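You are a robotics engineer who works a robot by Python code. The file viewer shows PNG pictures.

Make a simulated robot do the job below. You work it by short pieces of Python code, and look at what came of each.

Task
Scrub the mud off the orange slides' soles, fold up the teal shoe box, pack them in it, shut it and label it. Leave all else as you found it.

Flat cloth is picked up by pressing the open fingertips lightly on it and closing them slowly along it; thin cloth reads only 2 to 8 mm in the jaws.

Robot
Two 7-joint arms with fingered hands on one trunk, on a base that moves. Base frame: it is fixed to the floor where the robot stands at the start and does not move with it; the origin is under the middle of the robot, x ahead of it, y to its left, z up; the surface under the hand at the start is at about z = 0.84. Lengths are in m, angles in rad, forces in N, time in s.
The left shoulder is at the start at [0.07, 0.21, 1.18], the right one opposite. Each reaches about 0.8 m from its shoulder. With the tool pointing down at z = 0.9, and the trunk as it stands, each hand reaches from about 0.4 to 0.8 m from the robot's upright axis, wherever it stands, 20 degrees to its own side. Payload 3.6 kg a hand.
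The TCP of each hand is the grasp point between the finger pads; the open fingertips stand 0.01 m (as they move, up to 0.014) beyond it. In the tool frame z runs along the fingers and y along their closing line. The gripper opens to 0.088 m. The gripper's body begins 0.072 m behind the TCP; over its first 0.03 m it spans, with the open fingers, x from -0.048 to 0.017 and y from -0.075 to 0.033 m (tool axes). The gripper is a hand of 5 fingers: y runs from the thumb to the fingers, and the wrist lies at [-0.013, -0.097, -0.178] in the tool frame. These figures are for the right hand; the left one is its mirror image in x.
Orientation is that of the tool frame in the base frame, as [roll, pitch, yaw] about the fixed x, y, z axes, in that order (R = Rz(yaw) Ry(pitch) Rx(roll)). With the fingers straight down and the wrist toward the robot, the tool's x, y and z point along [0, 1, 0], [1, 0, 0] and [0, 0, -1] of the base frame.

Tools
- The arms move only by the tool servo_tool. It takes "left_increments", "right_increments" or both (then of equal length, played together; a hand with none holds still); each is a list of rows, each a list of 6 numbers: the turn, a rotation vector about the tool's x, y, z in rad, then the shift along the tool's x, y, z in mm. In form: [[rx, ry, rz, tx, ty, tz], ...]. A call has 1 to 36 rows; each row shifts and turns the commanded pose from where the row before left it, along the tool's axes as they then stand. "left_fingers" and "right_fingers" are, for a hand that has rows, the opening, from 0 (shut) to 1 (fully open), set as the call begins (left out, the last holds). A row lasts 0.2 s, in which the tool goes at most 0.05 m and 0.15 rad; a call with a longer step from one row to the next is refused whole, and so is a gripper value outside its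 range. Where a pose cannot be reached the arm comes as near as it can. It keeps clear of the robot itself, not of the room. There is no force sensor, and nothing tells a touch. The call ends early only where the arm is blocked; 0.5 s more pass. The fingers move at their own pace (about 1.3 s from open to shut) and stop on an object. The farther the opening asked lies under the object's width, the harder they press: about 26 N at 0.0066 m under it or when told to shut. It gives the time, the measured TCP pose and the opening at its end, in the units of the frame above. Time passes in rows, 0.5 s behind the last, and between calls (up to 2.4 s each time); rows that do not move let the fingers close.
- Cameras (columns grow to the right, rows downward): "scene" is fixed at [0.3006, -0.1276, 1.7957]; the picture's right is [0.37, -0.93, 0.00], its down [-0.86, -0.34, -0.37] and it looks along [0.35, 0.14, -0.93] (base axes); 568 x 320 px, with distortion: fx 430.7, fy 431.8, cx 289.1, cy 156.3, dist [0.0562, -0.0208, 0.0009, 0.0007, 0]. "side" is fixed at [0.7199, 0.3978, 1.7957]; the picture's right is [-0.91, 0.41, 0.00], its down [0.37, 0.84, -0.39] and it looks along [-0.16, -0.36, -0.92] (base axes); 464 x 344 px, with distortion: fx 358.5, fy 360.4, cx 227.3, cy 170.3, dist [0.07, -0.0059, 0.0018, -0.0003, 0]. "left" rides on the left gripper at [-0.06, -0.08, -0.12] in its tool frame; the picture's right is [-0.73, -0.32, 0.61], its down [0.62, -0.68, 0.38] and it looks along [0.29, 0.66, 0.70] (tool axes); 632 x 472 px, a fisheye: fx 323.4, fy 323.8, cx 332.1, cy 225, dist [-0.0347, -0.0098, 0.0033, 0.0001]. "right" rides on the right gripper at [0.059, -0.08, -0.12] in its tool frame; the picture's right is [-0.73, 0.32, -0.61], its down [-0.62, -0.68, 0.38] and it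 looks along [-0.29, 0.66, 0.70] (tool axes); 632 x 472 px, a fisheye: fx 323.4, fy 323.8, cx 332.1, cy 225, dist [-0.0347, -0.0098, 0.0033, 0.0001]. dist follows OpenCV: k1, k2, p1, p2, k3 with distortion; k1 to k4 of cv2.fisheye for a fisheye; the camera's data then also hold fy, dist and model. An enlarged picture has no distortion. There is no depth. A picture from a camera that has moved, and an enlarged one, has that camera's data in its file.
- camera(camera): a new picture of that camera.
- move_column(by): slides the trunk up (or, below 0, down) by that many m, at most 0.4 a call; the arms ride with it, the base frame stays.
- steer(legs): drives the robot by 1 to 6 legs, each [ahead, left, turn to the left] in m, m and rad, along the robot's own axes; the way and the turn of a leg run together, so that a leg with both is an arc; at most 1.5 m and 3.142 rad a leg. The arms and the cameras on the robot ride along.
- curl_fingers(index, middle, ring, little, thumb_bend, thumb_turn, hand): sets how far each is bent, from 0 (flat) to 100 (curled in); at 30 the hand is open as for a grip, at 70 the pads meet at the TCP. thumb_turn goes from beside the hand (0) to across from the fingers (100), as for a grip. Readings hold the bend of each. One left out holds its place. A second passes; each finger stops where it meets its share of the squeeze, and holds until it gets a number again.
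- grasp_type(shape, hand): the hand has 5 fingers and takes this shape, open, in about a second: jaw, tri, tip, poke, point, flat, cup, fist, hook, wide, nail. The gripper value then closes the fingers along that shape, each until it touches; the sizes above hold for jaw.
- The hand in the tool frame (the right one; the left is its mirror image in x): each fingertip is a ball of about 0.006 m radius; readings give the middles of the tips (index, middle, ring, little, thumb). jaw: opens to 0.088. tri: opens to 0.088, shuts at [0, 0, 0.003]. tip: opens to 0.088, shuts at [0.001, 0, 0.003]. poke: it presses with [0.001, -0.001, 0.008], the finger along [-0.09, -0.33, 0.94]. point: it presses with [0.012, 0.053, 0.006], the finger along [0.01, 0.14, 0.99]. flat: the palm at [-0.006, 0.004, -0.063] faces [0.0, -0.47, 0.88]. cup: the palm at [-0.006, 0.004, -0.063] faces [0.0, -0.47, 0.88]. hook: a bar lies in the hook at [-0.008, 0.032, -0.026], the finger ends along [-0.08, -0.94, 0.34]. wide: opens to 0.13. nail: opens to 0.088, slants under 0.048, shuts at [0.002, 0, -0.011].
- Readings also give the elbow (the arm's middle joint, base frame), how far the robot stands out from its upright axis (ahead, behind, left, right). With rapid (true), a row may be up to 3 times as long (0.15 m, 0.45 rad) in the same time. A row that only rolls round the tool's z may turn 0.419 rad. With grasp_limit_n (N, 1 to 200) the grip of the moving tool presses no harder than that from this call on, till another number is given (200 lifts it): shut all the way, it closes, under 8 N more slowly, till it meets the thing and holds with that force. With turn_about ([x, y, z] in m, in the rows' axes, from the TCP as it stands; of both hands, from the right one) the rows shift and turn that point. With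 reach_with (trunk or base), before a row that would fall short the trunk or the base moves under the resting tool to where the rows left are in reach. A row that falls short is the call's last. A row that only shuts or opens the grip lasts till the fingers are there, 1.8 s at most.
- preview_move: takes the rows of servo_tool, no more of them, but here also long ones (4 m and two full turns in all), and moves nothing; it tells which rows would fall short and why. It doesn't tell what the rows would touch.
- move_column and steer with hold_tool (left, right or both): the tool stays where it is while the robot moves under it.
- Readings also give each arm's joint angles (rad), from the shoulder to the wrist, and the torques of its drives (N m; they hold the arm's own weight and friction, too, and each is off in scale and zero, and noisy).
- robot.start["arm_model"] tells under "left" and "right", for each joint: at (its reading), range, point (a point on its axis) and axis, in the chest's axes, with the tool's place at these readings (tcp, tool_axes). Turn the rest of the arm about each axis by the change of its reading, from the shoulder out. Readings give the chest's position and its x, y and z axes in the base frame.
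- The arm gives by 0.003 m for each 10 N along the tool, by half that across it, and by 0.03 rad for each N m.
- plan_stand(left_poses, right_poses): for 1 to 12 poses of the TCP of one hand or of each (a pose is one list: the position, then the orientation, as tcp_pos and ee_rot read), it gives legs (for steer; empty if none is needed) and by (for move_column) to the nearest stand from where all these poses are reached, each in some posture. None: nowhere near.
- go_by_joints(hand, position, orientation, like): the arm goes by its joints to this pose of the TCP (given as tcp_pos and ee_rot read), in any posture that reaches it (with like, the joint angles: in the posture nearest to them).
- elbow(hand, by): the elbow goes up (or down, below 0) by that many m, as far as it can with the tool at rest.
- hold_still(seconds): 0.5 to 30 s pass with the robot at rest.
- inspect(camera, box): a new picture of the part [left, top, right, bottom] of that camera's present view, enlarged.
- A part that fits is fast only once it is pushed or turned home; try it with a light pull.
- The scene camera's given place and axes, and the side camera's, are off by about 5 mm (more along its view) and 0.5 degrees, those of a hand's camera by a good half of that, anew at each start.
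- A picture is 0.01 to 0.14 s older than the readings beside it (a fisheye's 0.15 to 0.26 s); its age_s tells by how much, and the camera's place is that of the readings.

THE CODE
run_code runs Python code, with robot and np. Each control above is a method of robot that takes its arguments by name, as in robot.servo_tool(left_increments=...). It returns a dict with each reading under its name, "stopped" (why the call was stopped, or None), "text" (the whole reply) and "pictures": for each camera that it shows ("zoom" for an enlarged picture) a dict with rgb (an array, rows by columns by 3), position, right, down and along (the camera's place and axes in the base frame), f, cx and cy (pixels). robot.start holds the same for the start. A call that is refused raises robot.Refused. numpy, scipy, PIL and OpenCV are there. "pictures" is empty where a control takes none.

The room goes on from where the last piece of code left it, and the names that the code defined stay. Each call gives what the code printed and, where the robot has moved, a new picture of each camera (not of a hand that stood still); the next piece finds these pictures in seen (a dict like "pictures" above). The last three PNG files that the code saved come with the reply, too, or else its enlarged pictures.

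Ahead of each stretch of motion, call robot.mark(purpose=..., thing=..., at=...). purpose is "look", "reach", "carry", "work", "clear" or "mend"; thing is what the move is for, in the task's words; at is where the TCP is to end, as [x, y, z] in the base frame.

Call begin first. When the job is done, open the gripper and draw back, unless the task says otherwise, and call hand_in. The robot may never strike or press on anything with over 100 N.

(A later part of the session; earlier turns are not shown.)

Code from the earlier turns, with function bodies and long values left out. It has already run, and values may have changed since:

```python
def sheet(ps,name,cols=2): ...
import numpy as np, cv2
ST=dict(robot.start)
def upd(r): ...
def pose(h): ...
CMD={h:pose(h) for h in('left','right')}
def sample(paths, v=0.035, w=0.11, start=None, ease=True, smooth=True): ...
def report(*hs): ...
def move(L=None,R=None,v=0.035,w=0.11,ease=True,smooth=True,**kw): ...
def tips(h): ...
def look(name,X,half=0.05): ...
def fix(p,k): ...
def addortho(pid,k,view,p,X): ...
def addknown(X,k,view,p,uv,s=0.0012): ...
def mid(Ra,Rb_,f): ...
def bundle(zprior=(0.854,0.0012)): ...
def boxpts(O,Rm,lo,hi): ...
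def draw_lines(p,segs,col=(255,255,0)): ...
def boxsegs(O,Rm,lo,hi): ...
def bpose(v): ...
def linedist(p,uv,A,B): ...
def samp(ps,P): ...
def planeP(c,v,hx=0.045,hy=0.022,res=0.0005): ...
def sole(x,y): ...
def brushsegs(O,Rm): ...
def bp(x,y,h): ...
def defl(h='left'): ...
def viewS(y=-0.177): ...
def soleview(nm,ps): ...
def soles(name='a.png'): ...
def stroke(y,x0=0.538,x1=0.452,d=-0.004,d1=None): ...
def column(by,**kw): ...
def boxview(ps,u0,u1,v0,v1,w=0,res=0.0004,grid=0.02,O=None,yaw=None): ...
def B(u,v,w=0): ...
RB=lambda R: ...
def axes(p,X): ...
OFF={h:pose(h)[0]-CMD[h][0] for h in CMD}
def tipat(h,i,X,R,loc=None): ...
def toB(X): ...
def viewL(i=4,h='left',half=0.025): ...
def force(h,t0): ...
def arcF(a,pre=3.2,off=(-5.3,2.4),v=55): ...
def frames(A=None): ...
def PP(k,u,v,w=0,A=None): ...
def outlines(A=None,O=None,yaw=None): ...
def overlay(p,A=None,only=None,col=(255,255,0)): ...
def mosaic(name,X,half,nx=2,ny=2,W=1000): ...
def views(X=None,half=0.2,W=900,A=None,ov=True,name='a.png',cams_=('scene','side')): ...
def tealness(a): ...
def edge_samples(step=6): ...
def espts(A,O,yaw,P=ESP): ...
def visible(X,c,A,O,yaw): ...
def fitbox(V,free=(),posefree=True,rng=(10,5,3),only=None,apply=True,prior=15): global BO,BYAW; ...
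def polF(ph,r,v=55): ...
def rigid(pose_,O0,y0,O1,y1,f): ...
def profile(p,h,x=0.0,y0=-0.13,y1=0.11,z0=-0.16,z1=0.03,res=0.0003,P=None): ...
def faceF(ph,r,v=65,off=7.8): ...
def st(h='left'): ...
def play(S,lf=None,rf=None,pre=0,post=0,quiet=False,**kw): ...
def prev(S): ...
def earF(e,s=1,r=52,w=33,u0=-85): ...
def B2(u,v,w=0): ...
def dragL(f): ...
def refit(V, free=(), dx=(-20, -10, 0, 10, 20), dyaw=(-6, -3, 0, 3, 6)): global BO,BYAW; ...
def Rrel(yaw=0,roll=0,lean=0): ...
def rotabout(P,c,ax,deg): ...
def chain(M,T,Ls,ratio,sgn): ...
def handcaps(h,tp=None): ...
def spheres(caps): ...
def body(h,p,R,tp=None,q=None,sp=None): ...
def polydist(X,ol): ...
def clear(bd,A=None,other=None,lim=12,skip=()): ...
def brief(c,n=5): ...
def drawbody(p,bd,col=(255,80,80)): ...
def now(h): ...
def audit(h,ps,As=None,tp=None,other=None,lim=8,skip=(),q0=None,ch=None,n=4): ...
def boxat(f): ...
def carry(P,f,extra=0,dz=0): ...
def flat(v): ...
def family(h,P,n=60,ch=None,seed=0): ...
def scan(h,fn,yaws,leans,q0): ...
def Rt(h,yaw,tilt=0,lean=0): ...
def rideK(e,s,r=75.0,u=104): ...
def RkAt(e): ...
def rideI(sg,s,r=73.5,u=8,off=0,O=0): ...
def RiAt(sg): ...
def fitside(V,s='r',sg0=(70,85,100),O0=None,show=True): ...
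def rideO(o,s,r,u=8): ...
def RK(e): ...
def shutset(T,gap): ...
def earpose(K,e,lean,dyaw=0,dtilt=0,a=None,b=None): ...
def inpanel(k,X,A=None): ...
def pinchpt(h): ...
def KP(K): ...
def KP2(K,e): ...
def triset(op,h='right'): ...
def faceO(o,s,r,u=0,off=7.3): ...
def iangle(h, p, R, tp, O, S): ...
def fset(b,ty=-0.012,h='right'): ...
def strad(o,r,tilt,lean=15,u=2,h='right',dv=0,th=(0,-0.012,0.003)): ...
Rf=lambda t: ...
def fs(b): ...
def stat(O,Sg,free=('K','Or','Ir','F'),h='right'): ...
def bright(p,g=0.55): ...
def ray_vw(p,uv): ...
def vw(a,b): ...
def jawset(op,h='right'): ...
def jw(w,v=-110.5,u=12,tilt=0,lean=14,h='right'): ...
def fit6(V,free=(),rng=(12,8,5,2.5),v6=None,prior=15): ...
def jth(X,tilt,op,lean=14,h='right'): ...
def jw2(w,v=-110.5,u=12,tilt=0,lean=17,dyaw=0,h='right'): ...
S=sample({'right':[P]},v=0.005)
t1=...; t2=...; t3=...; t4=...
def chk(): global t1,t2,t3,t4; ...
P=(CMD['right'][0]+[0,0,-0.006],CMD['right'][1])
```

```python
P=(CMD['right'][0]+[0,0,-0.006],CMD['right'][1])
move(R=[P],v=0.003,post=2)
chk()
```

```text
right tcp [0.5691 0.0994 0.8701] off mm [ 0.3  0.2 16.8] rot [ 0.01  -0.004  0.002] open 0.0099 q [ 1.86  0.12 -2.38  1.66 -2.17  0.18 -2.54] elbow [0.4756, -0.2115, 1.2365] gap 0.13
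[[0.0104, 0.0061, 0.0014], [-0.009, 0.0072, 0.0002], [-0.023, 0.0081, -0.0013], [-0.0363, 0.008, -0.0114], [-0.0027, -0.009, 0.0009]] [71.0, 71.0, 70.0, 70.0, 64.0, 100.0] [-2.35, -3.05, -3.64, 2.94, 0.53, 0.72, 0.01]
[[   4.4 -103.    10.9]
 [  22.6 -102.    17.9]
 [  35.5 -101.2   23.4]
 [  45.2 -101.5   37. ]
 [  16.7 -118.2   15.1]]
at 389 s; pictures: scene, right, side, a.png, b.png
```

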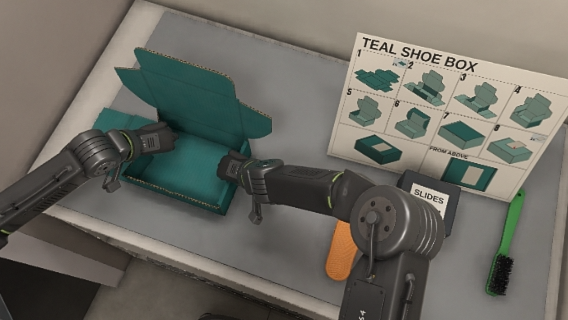

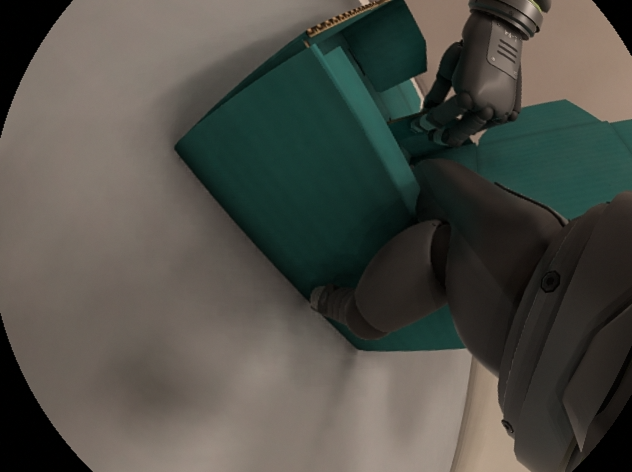

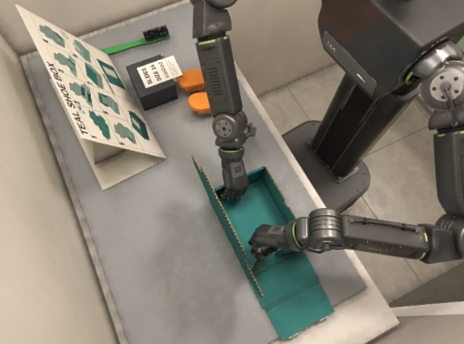

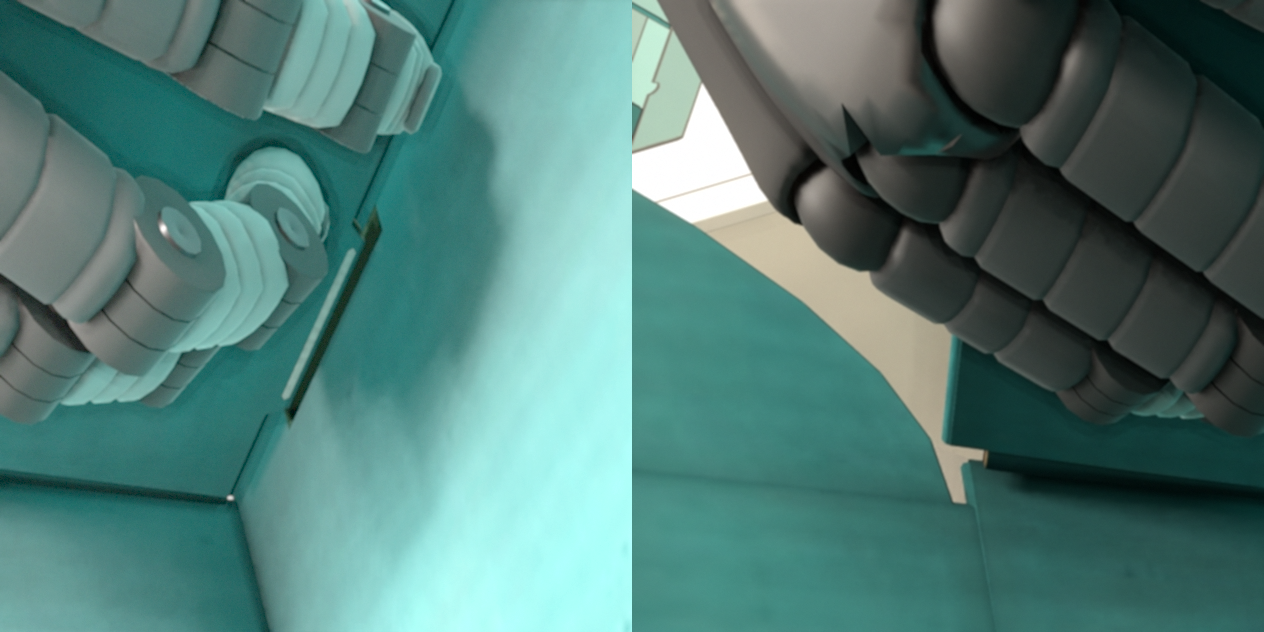

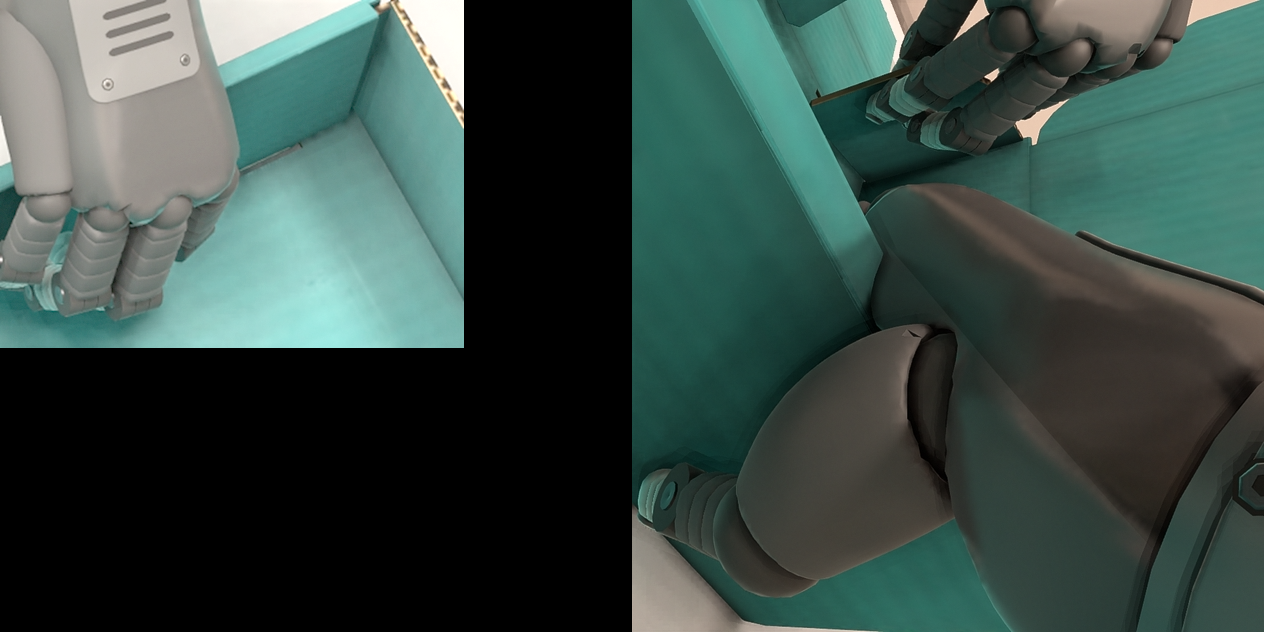

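```python
upd(robot.hold_still(seconds=0.5)); report('right'); chk()
print(np.round(toB(pose('right')[0]),1))
```

```text
right tcp [0.5691 0.0994 0.8698] off mm [ 0.3  0.2 16.5] rot [ 0.01  -0.004 -0.   ] open 0.0096 q [ 1.86  0.11 -2.38  1.66 -2.17  0.18 -2.54] elbow [0.4781, -0.2103, 1.2358] gap 0.13
[[0.0104, 0.0061, 0.0014], [-0.009, 0.0072, 0.0002], [-0.023, 0.0081, -0.0013], [-0.0363, 0.008, -0.0114], [-0.0031, -0.0088, 0.0008]] [71.0, 71.0, 70.0, 70.0, 64.0, 100.0] [-1.32, -3.35, -3.61, 3.0, 0.54, 0.72, -0.09]
[[   4.4 -103.    10.6]
 [  22.6 -102.    17.6]
 [  35.5 -101.3   23.1]
 [  45.2 -101.6   36.7]
 [  17.  -118.    15.1]]
[  13.9 -109.2   15. ]
at 389 s; pictures: scene, side, a.png, b.png
```

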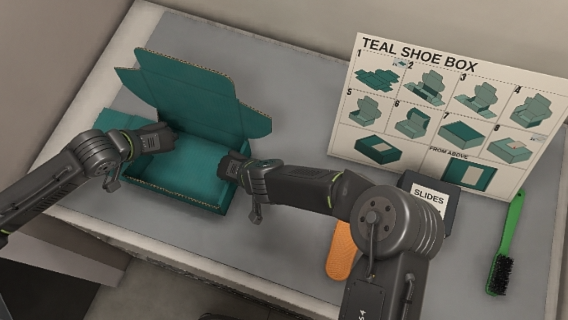

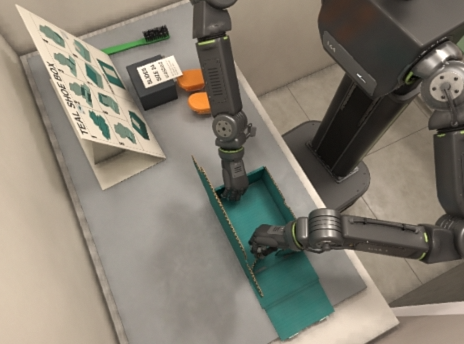

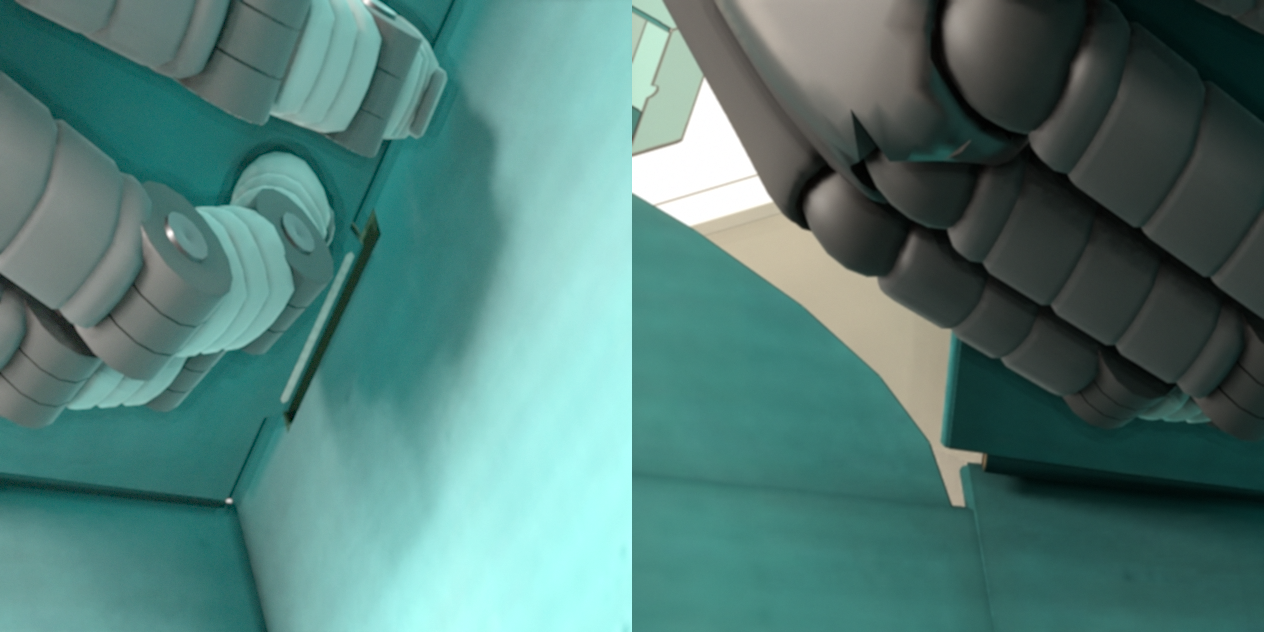

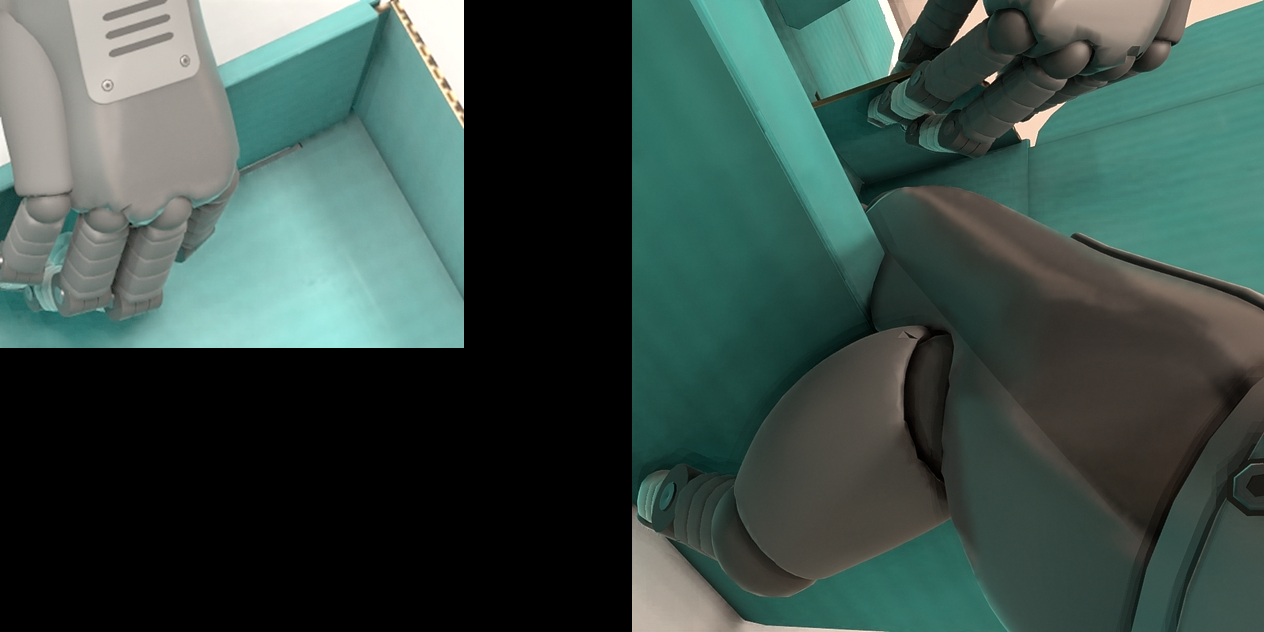

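```python
z1=look('left',B(28,-106,1),0.012); z2=look('left',B(60,-106,1),0.014); z3=look('side',B(-52,-106,1),0.02); z4=look('left',B(-28,-106,1),0.014)
def big(p,n=632):
    q=dict(p); h,w=p['rgb'].shape[:2]; k=n/w; q['rgb']=cv2.resize(p['rgb'],(n,int(h*k)),interpolation=cv2.INTER_CUBIC); q['f']=p['f']*k; q['cx']=(p['cx']+.5)*k-.5; q['cy']=(p['cy']+.5)*k-.5
    if 'fy' in p: q['fy']=p['fy']*k
    return q
sheet([bright(z1,0.7),bright(z2,0.7)],'a.png'); sheet([bright(big(z3),0.8),bright(z4,0.7)],'b.png')
for z in (z1,z2,big(z3),z4): print(z['f'],z['rgb'].shape,np.linalg.norm(z['position']-B(28,-106,1))/z['f']*1e3,'mm/px')
```

```text
2357.6 (632, 632, 3) 0.11273914888999773 mm/px
2357.6 (632, 632, 3) 0.11273914888999773 mm/px
7802.067241379311 (474, 632, 3) 0.12694984343362697 mm/px
2357.6 (632, 632, 3) 0.11273914888999773 mm/px
at 389 s; pictures: a.png, b.png
```

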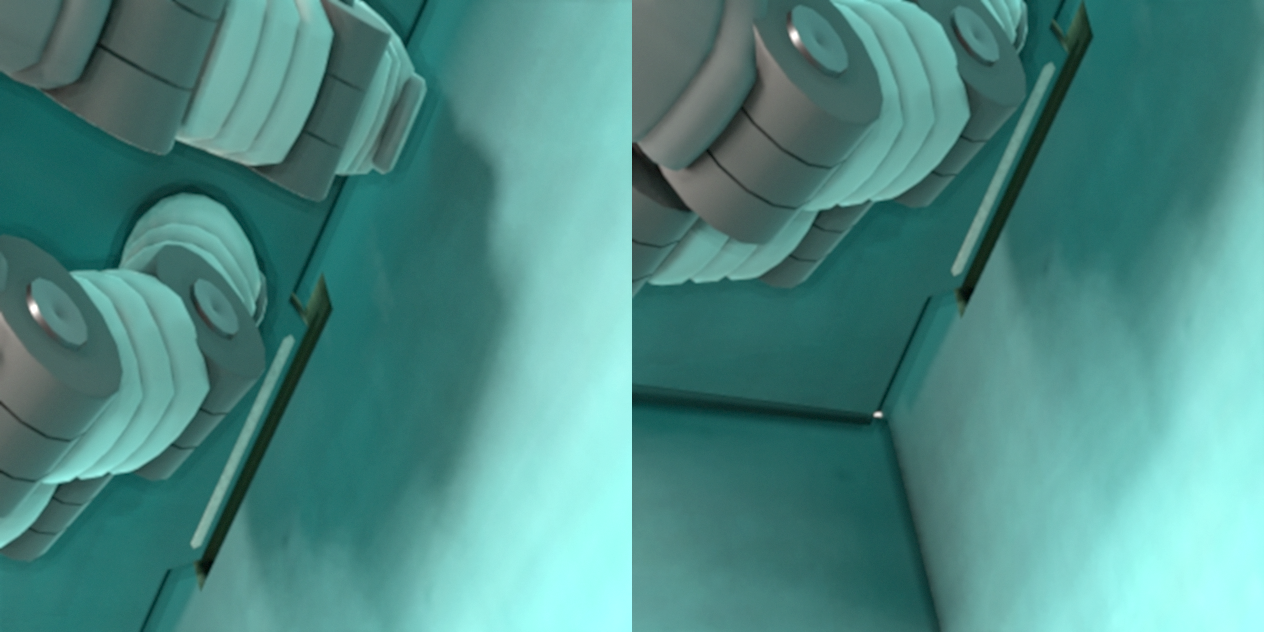

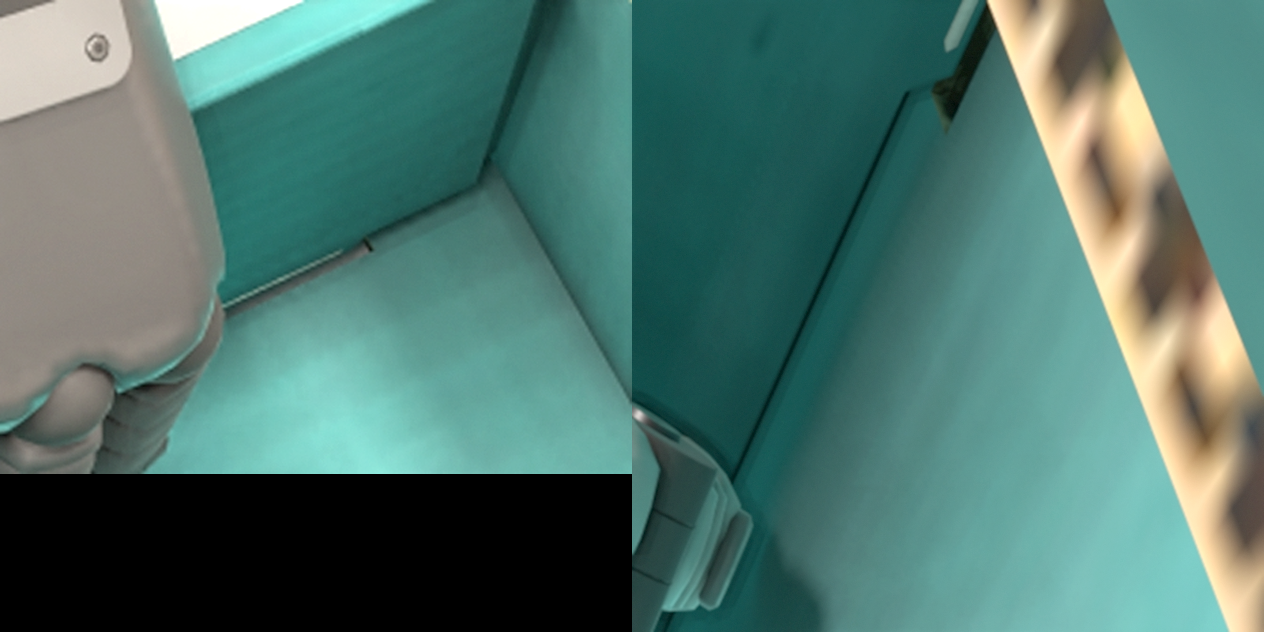

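```python
z1=look('left',B(76,-108,75),0.014); z2=look('right',B(-76,-110,74),0.014); z3=look('scene',B(-76,-110,74),0.012); z4=look('side',B(-76,-110,74),0.012)
A={'Sr':64,'Ir':116.5,'Or':90,'ker':90,'fer':90}
sheet([z1,z2],'a.png'); sheet([overlay(z1,A,only=('Sr','K','Or','ker')),overlay(z2,A,only=('Sr','F','Or','fer'))],'b.png'); sheet([big(z3),big(z4)],'c.png')
```

```text
at 389 s; pictures: a.png, b.png, c.png
```

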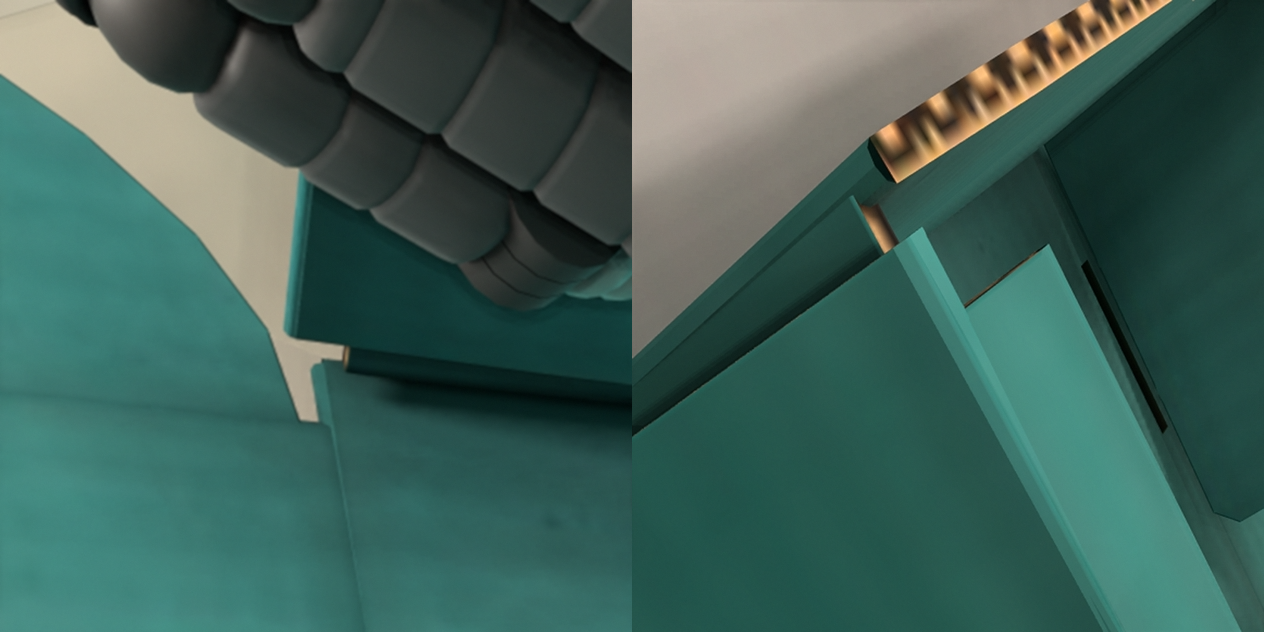

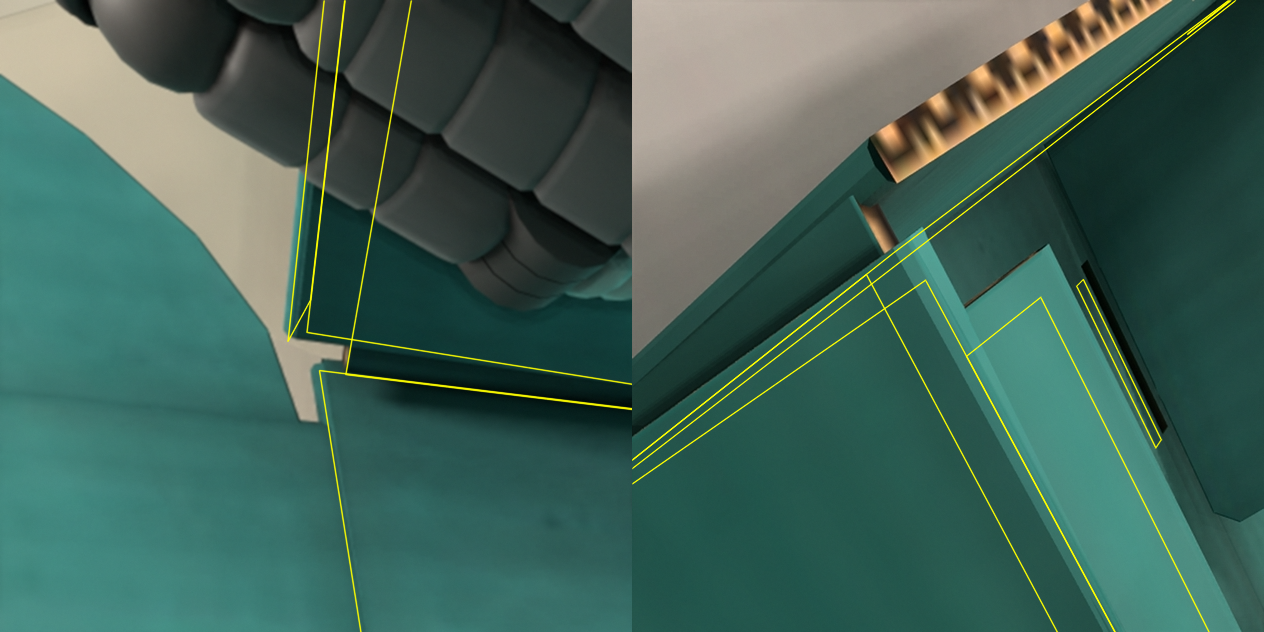

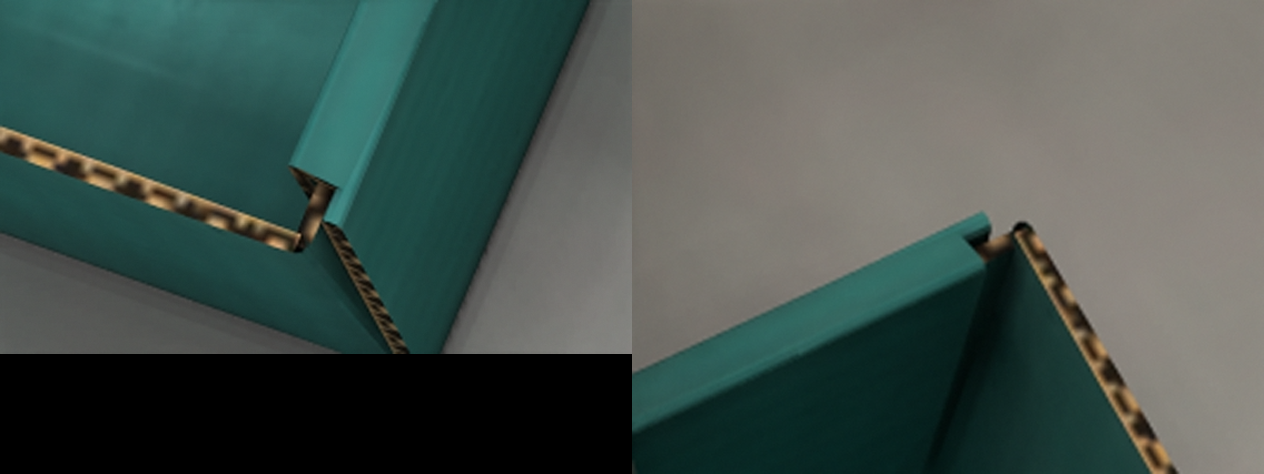

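```python
play({'right':[CMD['right']]},post=3,rf=0.0,grasp_limit_n=12)
chk(); print(np.round(toB(pose('right')[0]),1))
```

```text
right tcp [0.5673 0.1004 0.8665] off mm [-1.5  1.2 13.2] rot [ 0.001  0.01  -0.002] open 0.0117 q [ 1.87  0.09 -2.4   1.65 -2.14  0.15 -2.54] elbow [0.4746, -0.2071, 1.2391] gap 0.13
[[0.0039, 0.0068, 0.0008], [-0.0076, 0.0077, 0.0012], [-0.0228, 0.0083, -0.0006], [-0.0347, 0.0081, -0.011], [-0.0043, -0.0104, 0.0009]] [71.0, 70.0, 69.0, 70.0, 64.0, 100.0] [2.5, -2.41, -2.98, 0.96, 0.03, 0.88, -0.24]
[[   8.7 -101.3    9.8]
 [  19.8 -100.5   12.7]
 [  33.9 -100.    18.7]
 [  42.3 -100.3   32.1]
 [  16.4 -118.5   12. ]]
[  12.1 -108.1   11.7]
at 391 s; pictures: scene, right, side, a.png, b.png
```

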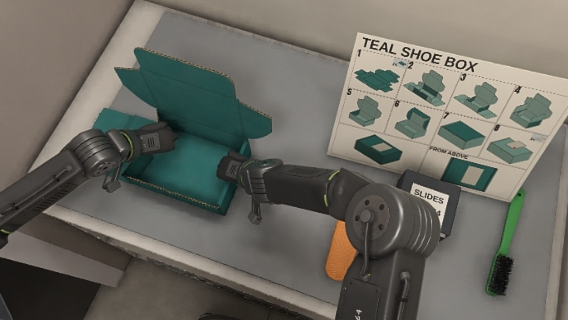

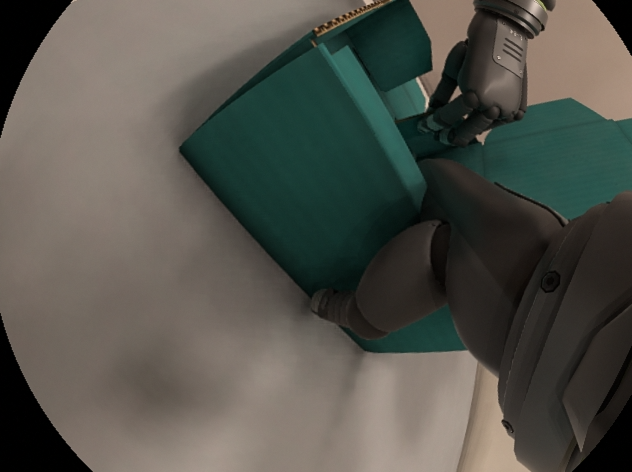

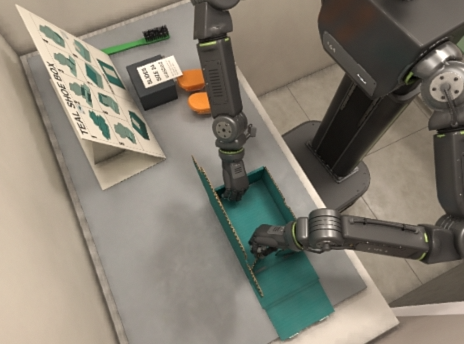

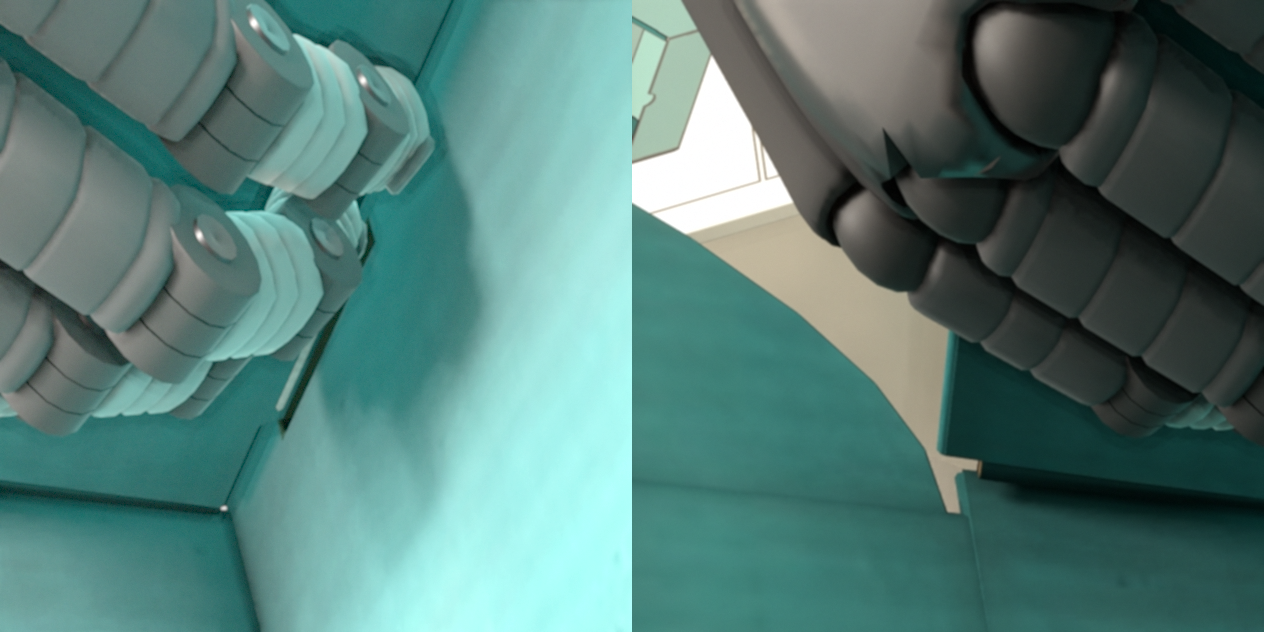

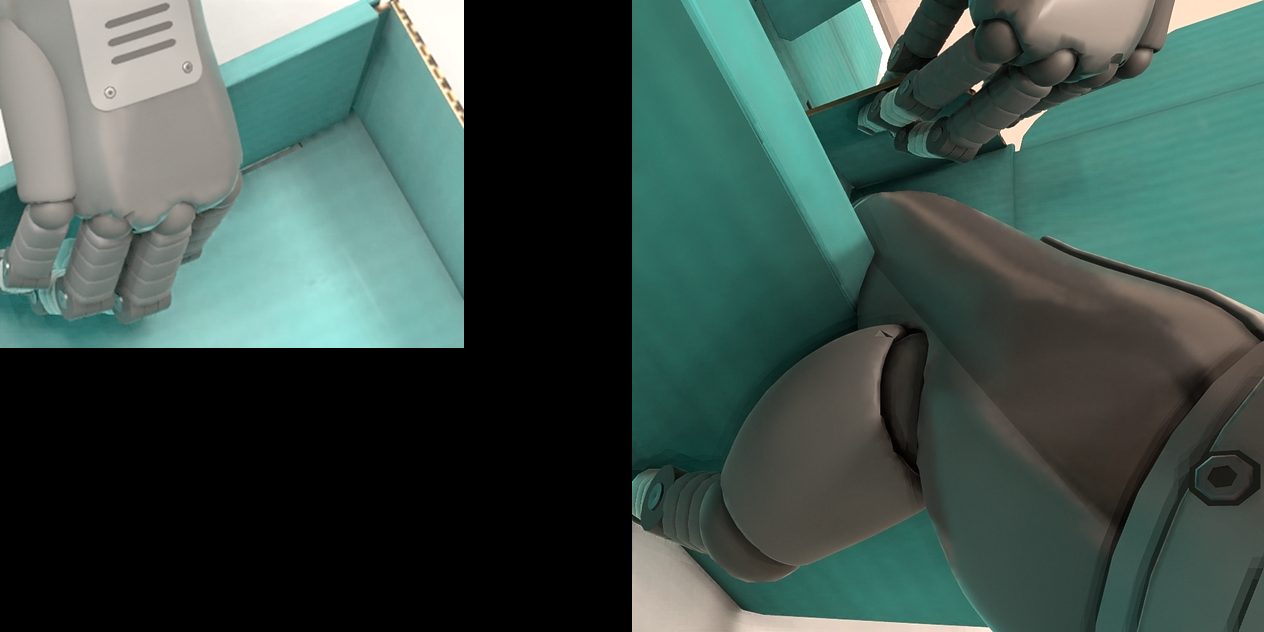

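```python
P=(CMD['right'][0]+[0,0,-0.007],CMD['right'][1])
move(R=[P],v=0.003,post=2)
chk(); print(np.round(toB(pose('right')[0]),1))
z2=look('left',B(-28,-106,1),0.014); z3=look('side',B(-52,-106,1),0.02); sheet([bright(big(z3),0.8),bright(z2,0.7)],'c.png')
```

```text
right tcp [0.5676 0.1001 0.8646] off mm [-1.2  0.9 18.3] rot [ 0.     0.011 -0.003] open 0.0118 q [ 1.87  0.09 -2.4   1.64 -2.14  0.15 -2.54] elbow [0.4744, -0.2034, 1.2375] gap 0.13
[[0.0048, 0.0061, 0.001], [-0.0091, 0.0091, 0.0013], [-0.0226, 0.0084, -0.0012], [-0.0347, 0.0081, -0.011], [-0.0042, -0.0109, 0.001]] [71.0, 70.0, 70.0, 70.0, 64.0, 100.0] [-5.42, -3.2, -7.56, 4.43, 0.16, 1.93, -0.4]
[[   8.1 -102.3    7.5]
 [  21.6  -99.4   11.1]
 [  33.8 -100.2   17.3]
 [  42.7 -100.6   30.1]
 [  16.6 -119.3   10. ]]
[  12.4 -108.4    9.8]
at 392 s; pictures: scene, side, a.png, b.png, c.png
```

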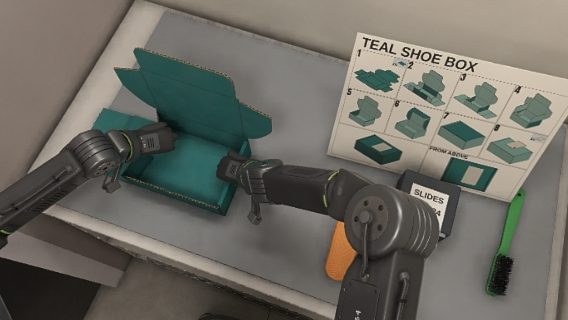

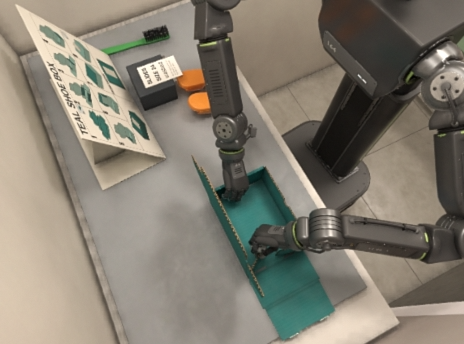

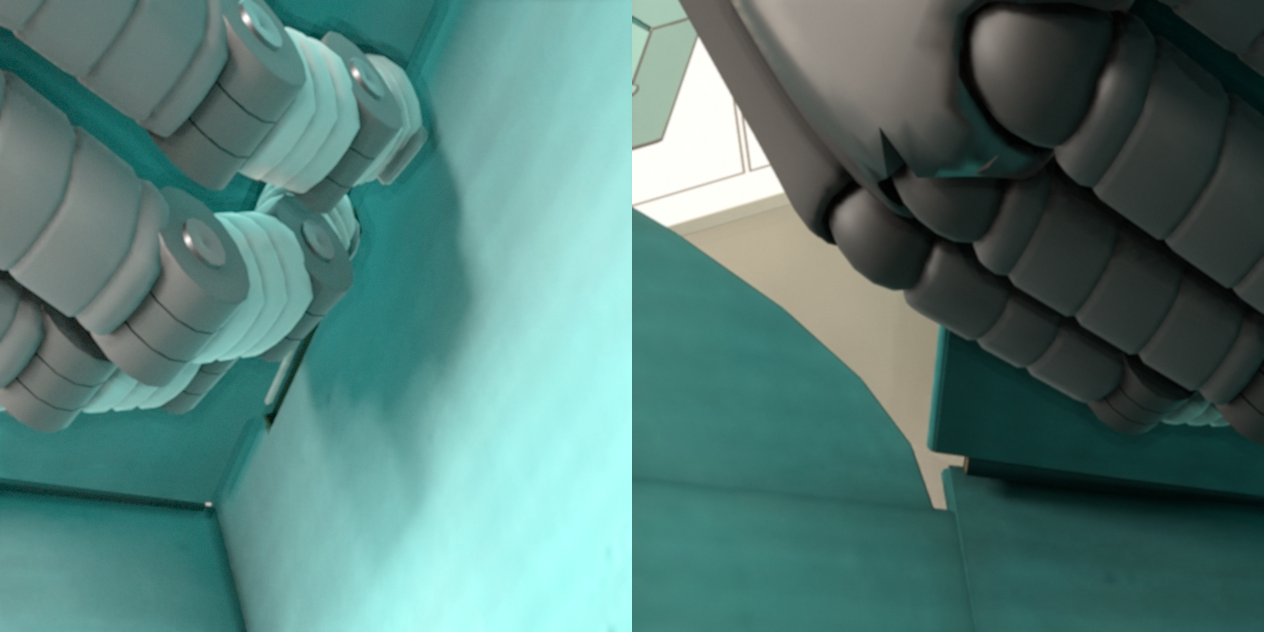

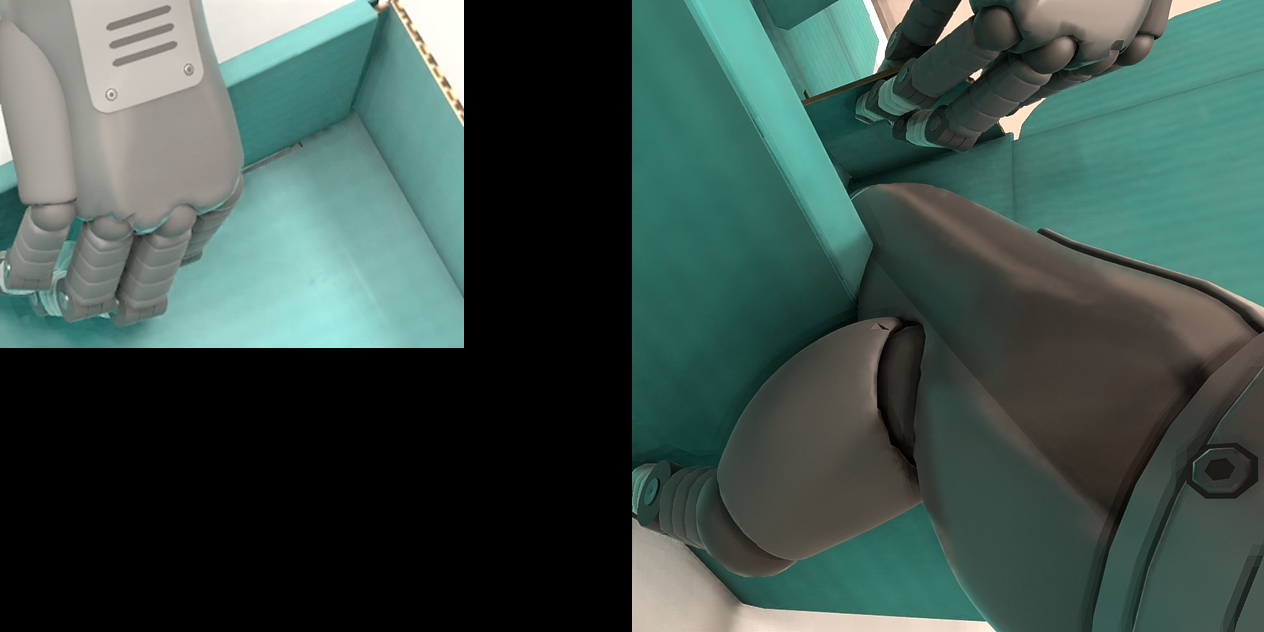

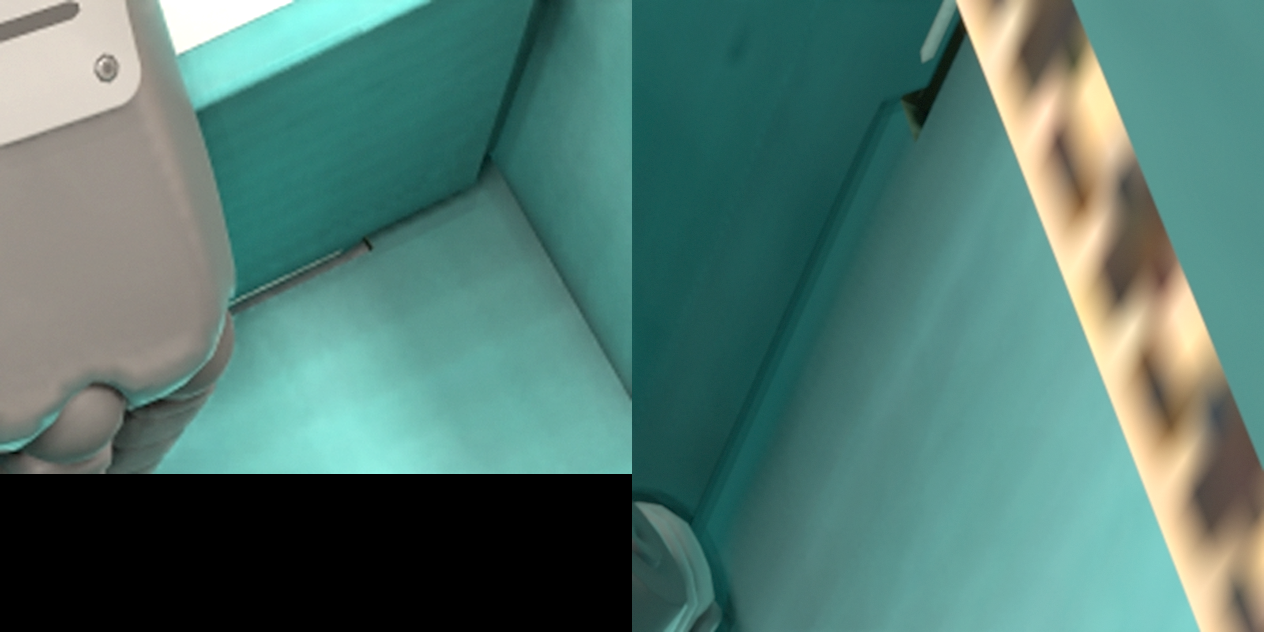

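```python
print(brief(clear(now('right'),{'Sr':75,'Ir':105},now('left'),lim=4),14))
for tl in (0,10,15):
    P=jw2(19,-110,12,tl,17,0); print(tl,brief(clear(body('right',P[0]+OFF['right'],P[1],tp=jawset(0.06)),{'Sr':75,'Ir':105},lim=6,skip=('ker','fer','index3','middle3','ring3','little3','thumb3')),8))
P1=jw2(9,-109,12,0,17,0); P2=jw2(25,-110,12,11,17,0)
S=sample({'right':[P1,P2]},v=0.007,w=0.05)
if prev(S):
    play(S,rf=0.2)
    chk(); print(np.round(toB(pose('right')[0]),1))
```

```text
palm/Ir:-8.1 palm/Sr:-8 index3/ker:-5.8 index3/Ir:-3.9 thumb3/Or:-2.8 palm/Or:-2.2 little3/Ir:-2.2 ring3/Ir:-1.8 thumb0/Or:-1.6 middle3/ker:-1.5 palm/fer:-1.3 ring3/ker:-1 middle3/Ir:-1 little3/ker:-0.5
0 palm/Sr:-2.2 palm/Ir:-1.9 thumb0/Or:1.1 thumb0/Sr:2 palm/Or:4.1 thumb2/Or:4.7 thumb1/Or:5.1 thumb1/Sr:5.8
10 palm/Ir:-6.6 palm/Sr:-6.5 little1/Ir:-2.4 little1/Sr:-1.7 palm/Or:-1.6 index1/Ir:-1 little2/Ir:0.5 index1/Sr:0.6
15 palm/Sr:-8.5 little1/Ir:-7.1 palm/Ir:-7 little1/Sr:-5.9 index1/Ir:-5.8 index1/Sr:-4.7 palm/Or:-3.2 little2/Ir:-2.8
8 rows; every row is in reach
right tcp [0.568  0.1015 0.8814] off mm [1.2 2.5 2.1] rot [-0.007  0.001  0.003] open 0.0186 q [ 1.7   0.33 -2.17  1.73 -2.37  0.2  -2.56] elbow [0.4841, -0.2738, 1.1893] gap 0.13
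[[0.0039, 0.0086, 0.0022], [-0.0094, 0.0119, 0.0016], [-0.0236, 0.0111, -0.0007], [-0.0354, 0.0104, -0.0112], [-0.0041, -0.014, 0.0014]] [70.0, 66.0, 67.0, 67.0, 61.0, 100.0] [15.84, 0.61, 5.89, -1.06, -0.16, -0.82, 0.01]
[[   9.7  -98.    25. ]
 [  22.3  -95.5   30. ]
 [  35.2  -97.4   36.1]
 [  43.5 -100.6   49.2]
 [  17.2 -120.7   23.9]]
[  12.9 -107.    26.6]
at 394 s; pictures: scene, right, side, a.png, b.png
```

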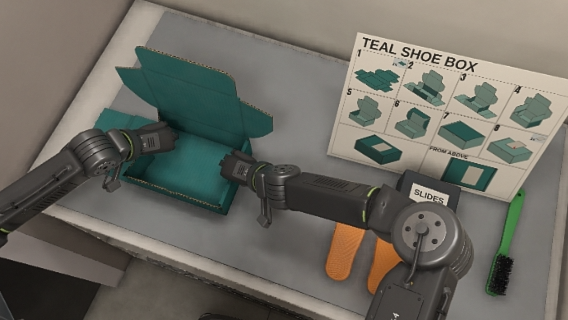

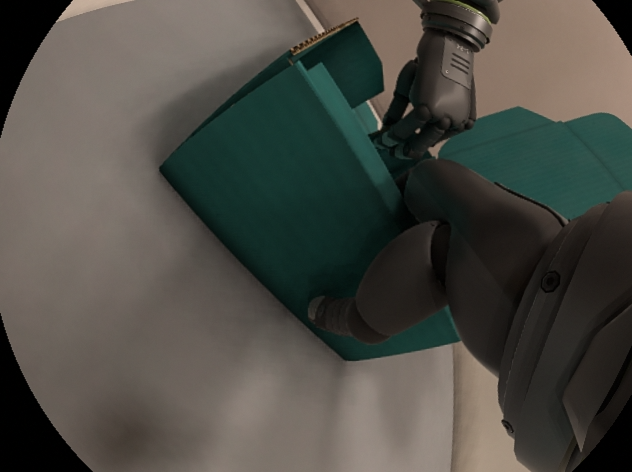

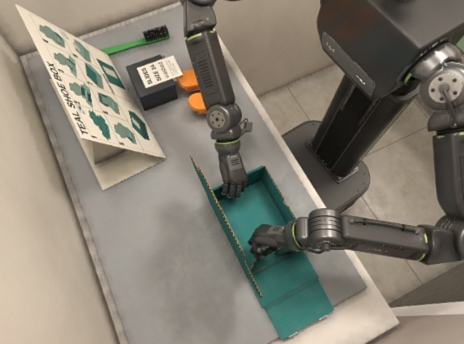

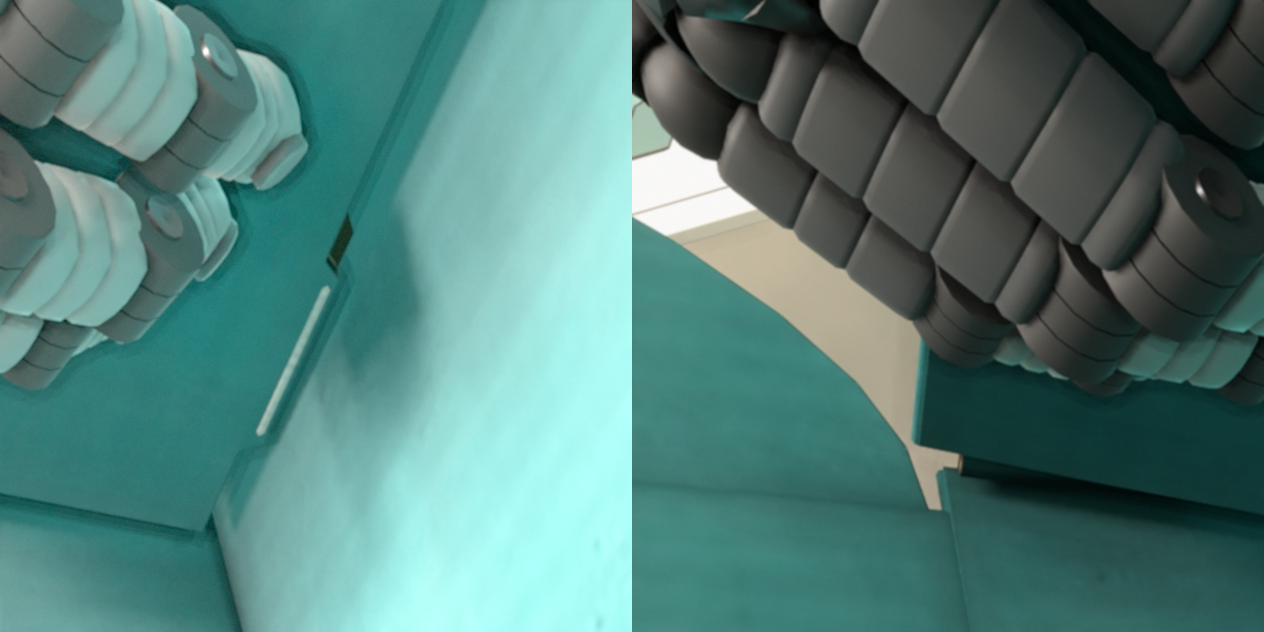

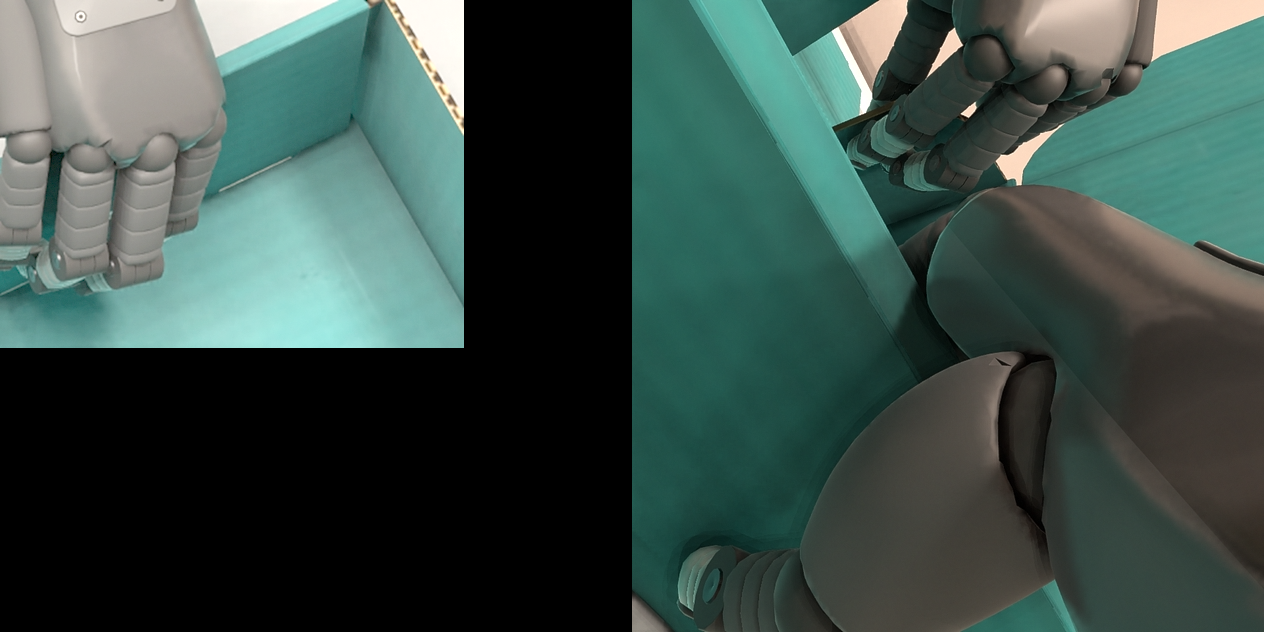

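```python
P=jw2(3,-110.5,12,11,17,0)
move(R=[P],v=0.005,rf=0.0,grasp_limit_n=13,post=2)
chk(); print(np.round(toB(pose('right')[0]),1))
z2=look('left',B(-28,-106,1),0.014); z3=look('side',B(-52,-106,1),0.02); sheet([bright(big(z3),0.8),bright(z2,0.7)],'c.png')
```

```text
right tcp [0.5652 0.0986 0.8699] off mm [-1.6  0.1 12.6] rot [-0.024  0.008 -0.007] open 0.0117 q [ 1.69  0.31 -2.18  1.7  -2.37  0.2  -2.56] elbow [0.4864, -0.2662, 1.1867] gap 0.12
[[0.0046, 0.006, 0.0009], [-0.0095, 0.0067, 0.0021], [-0.0233, 0.0079, -0.0008], [-0.037, 0.011, -0.0104], [-0.0004, -0.0118, 0.0011]] [71.0, 70.0, 69.0, 68.0, 62.0, 100.0] [1.6, -1.16, -5.33, 1.03, 0.2, 1.61, -0.25]
[[   5.8 -103.5   14. ]
 [  19.7 -103.4   16.9]
 [  32.1 -103.4   23.7]
 [  42.5 -102.7   37.1]
 [  10.6 -121.3   12.2]]
[  10.  -109.8   15.1]
at 396 s; pictures: scene, right, side, a.png, b.png, c.png
```

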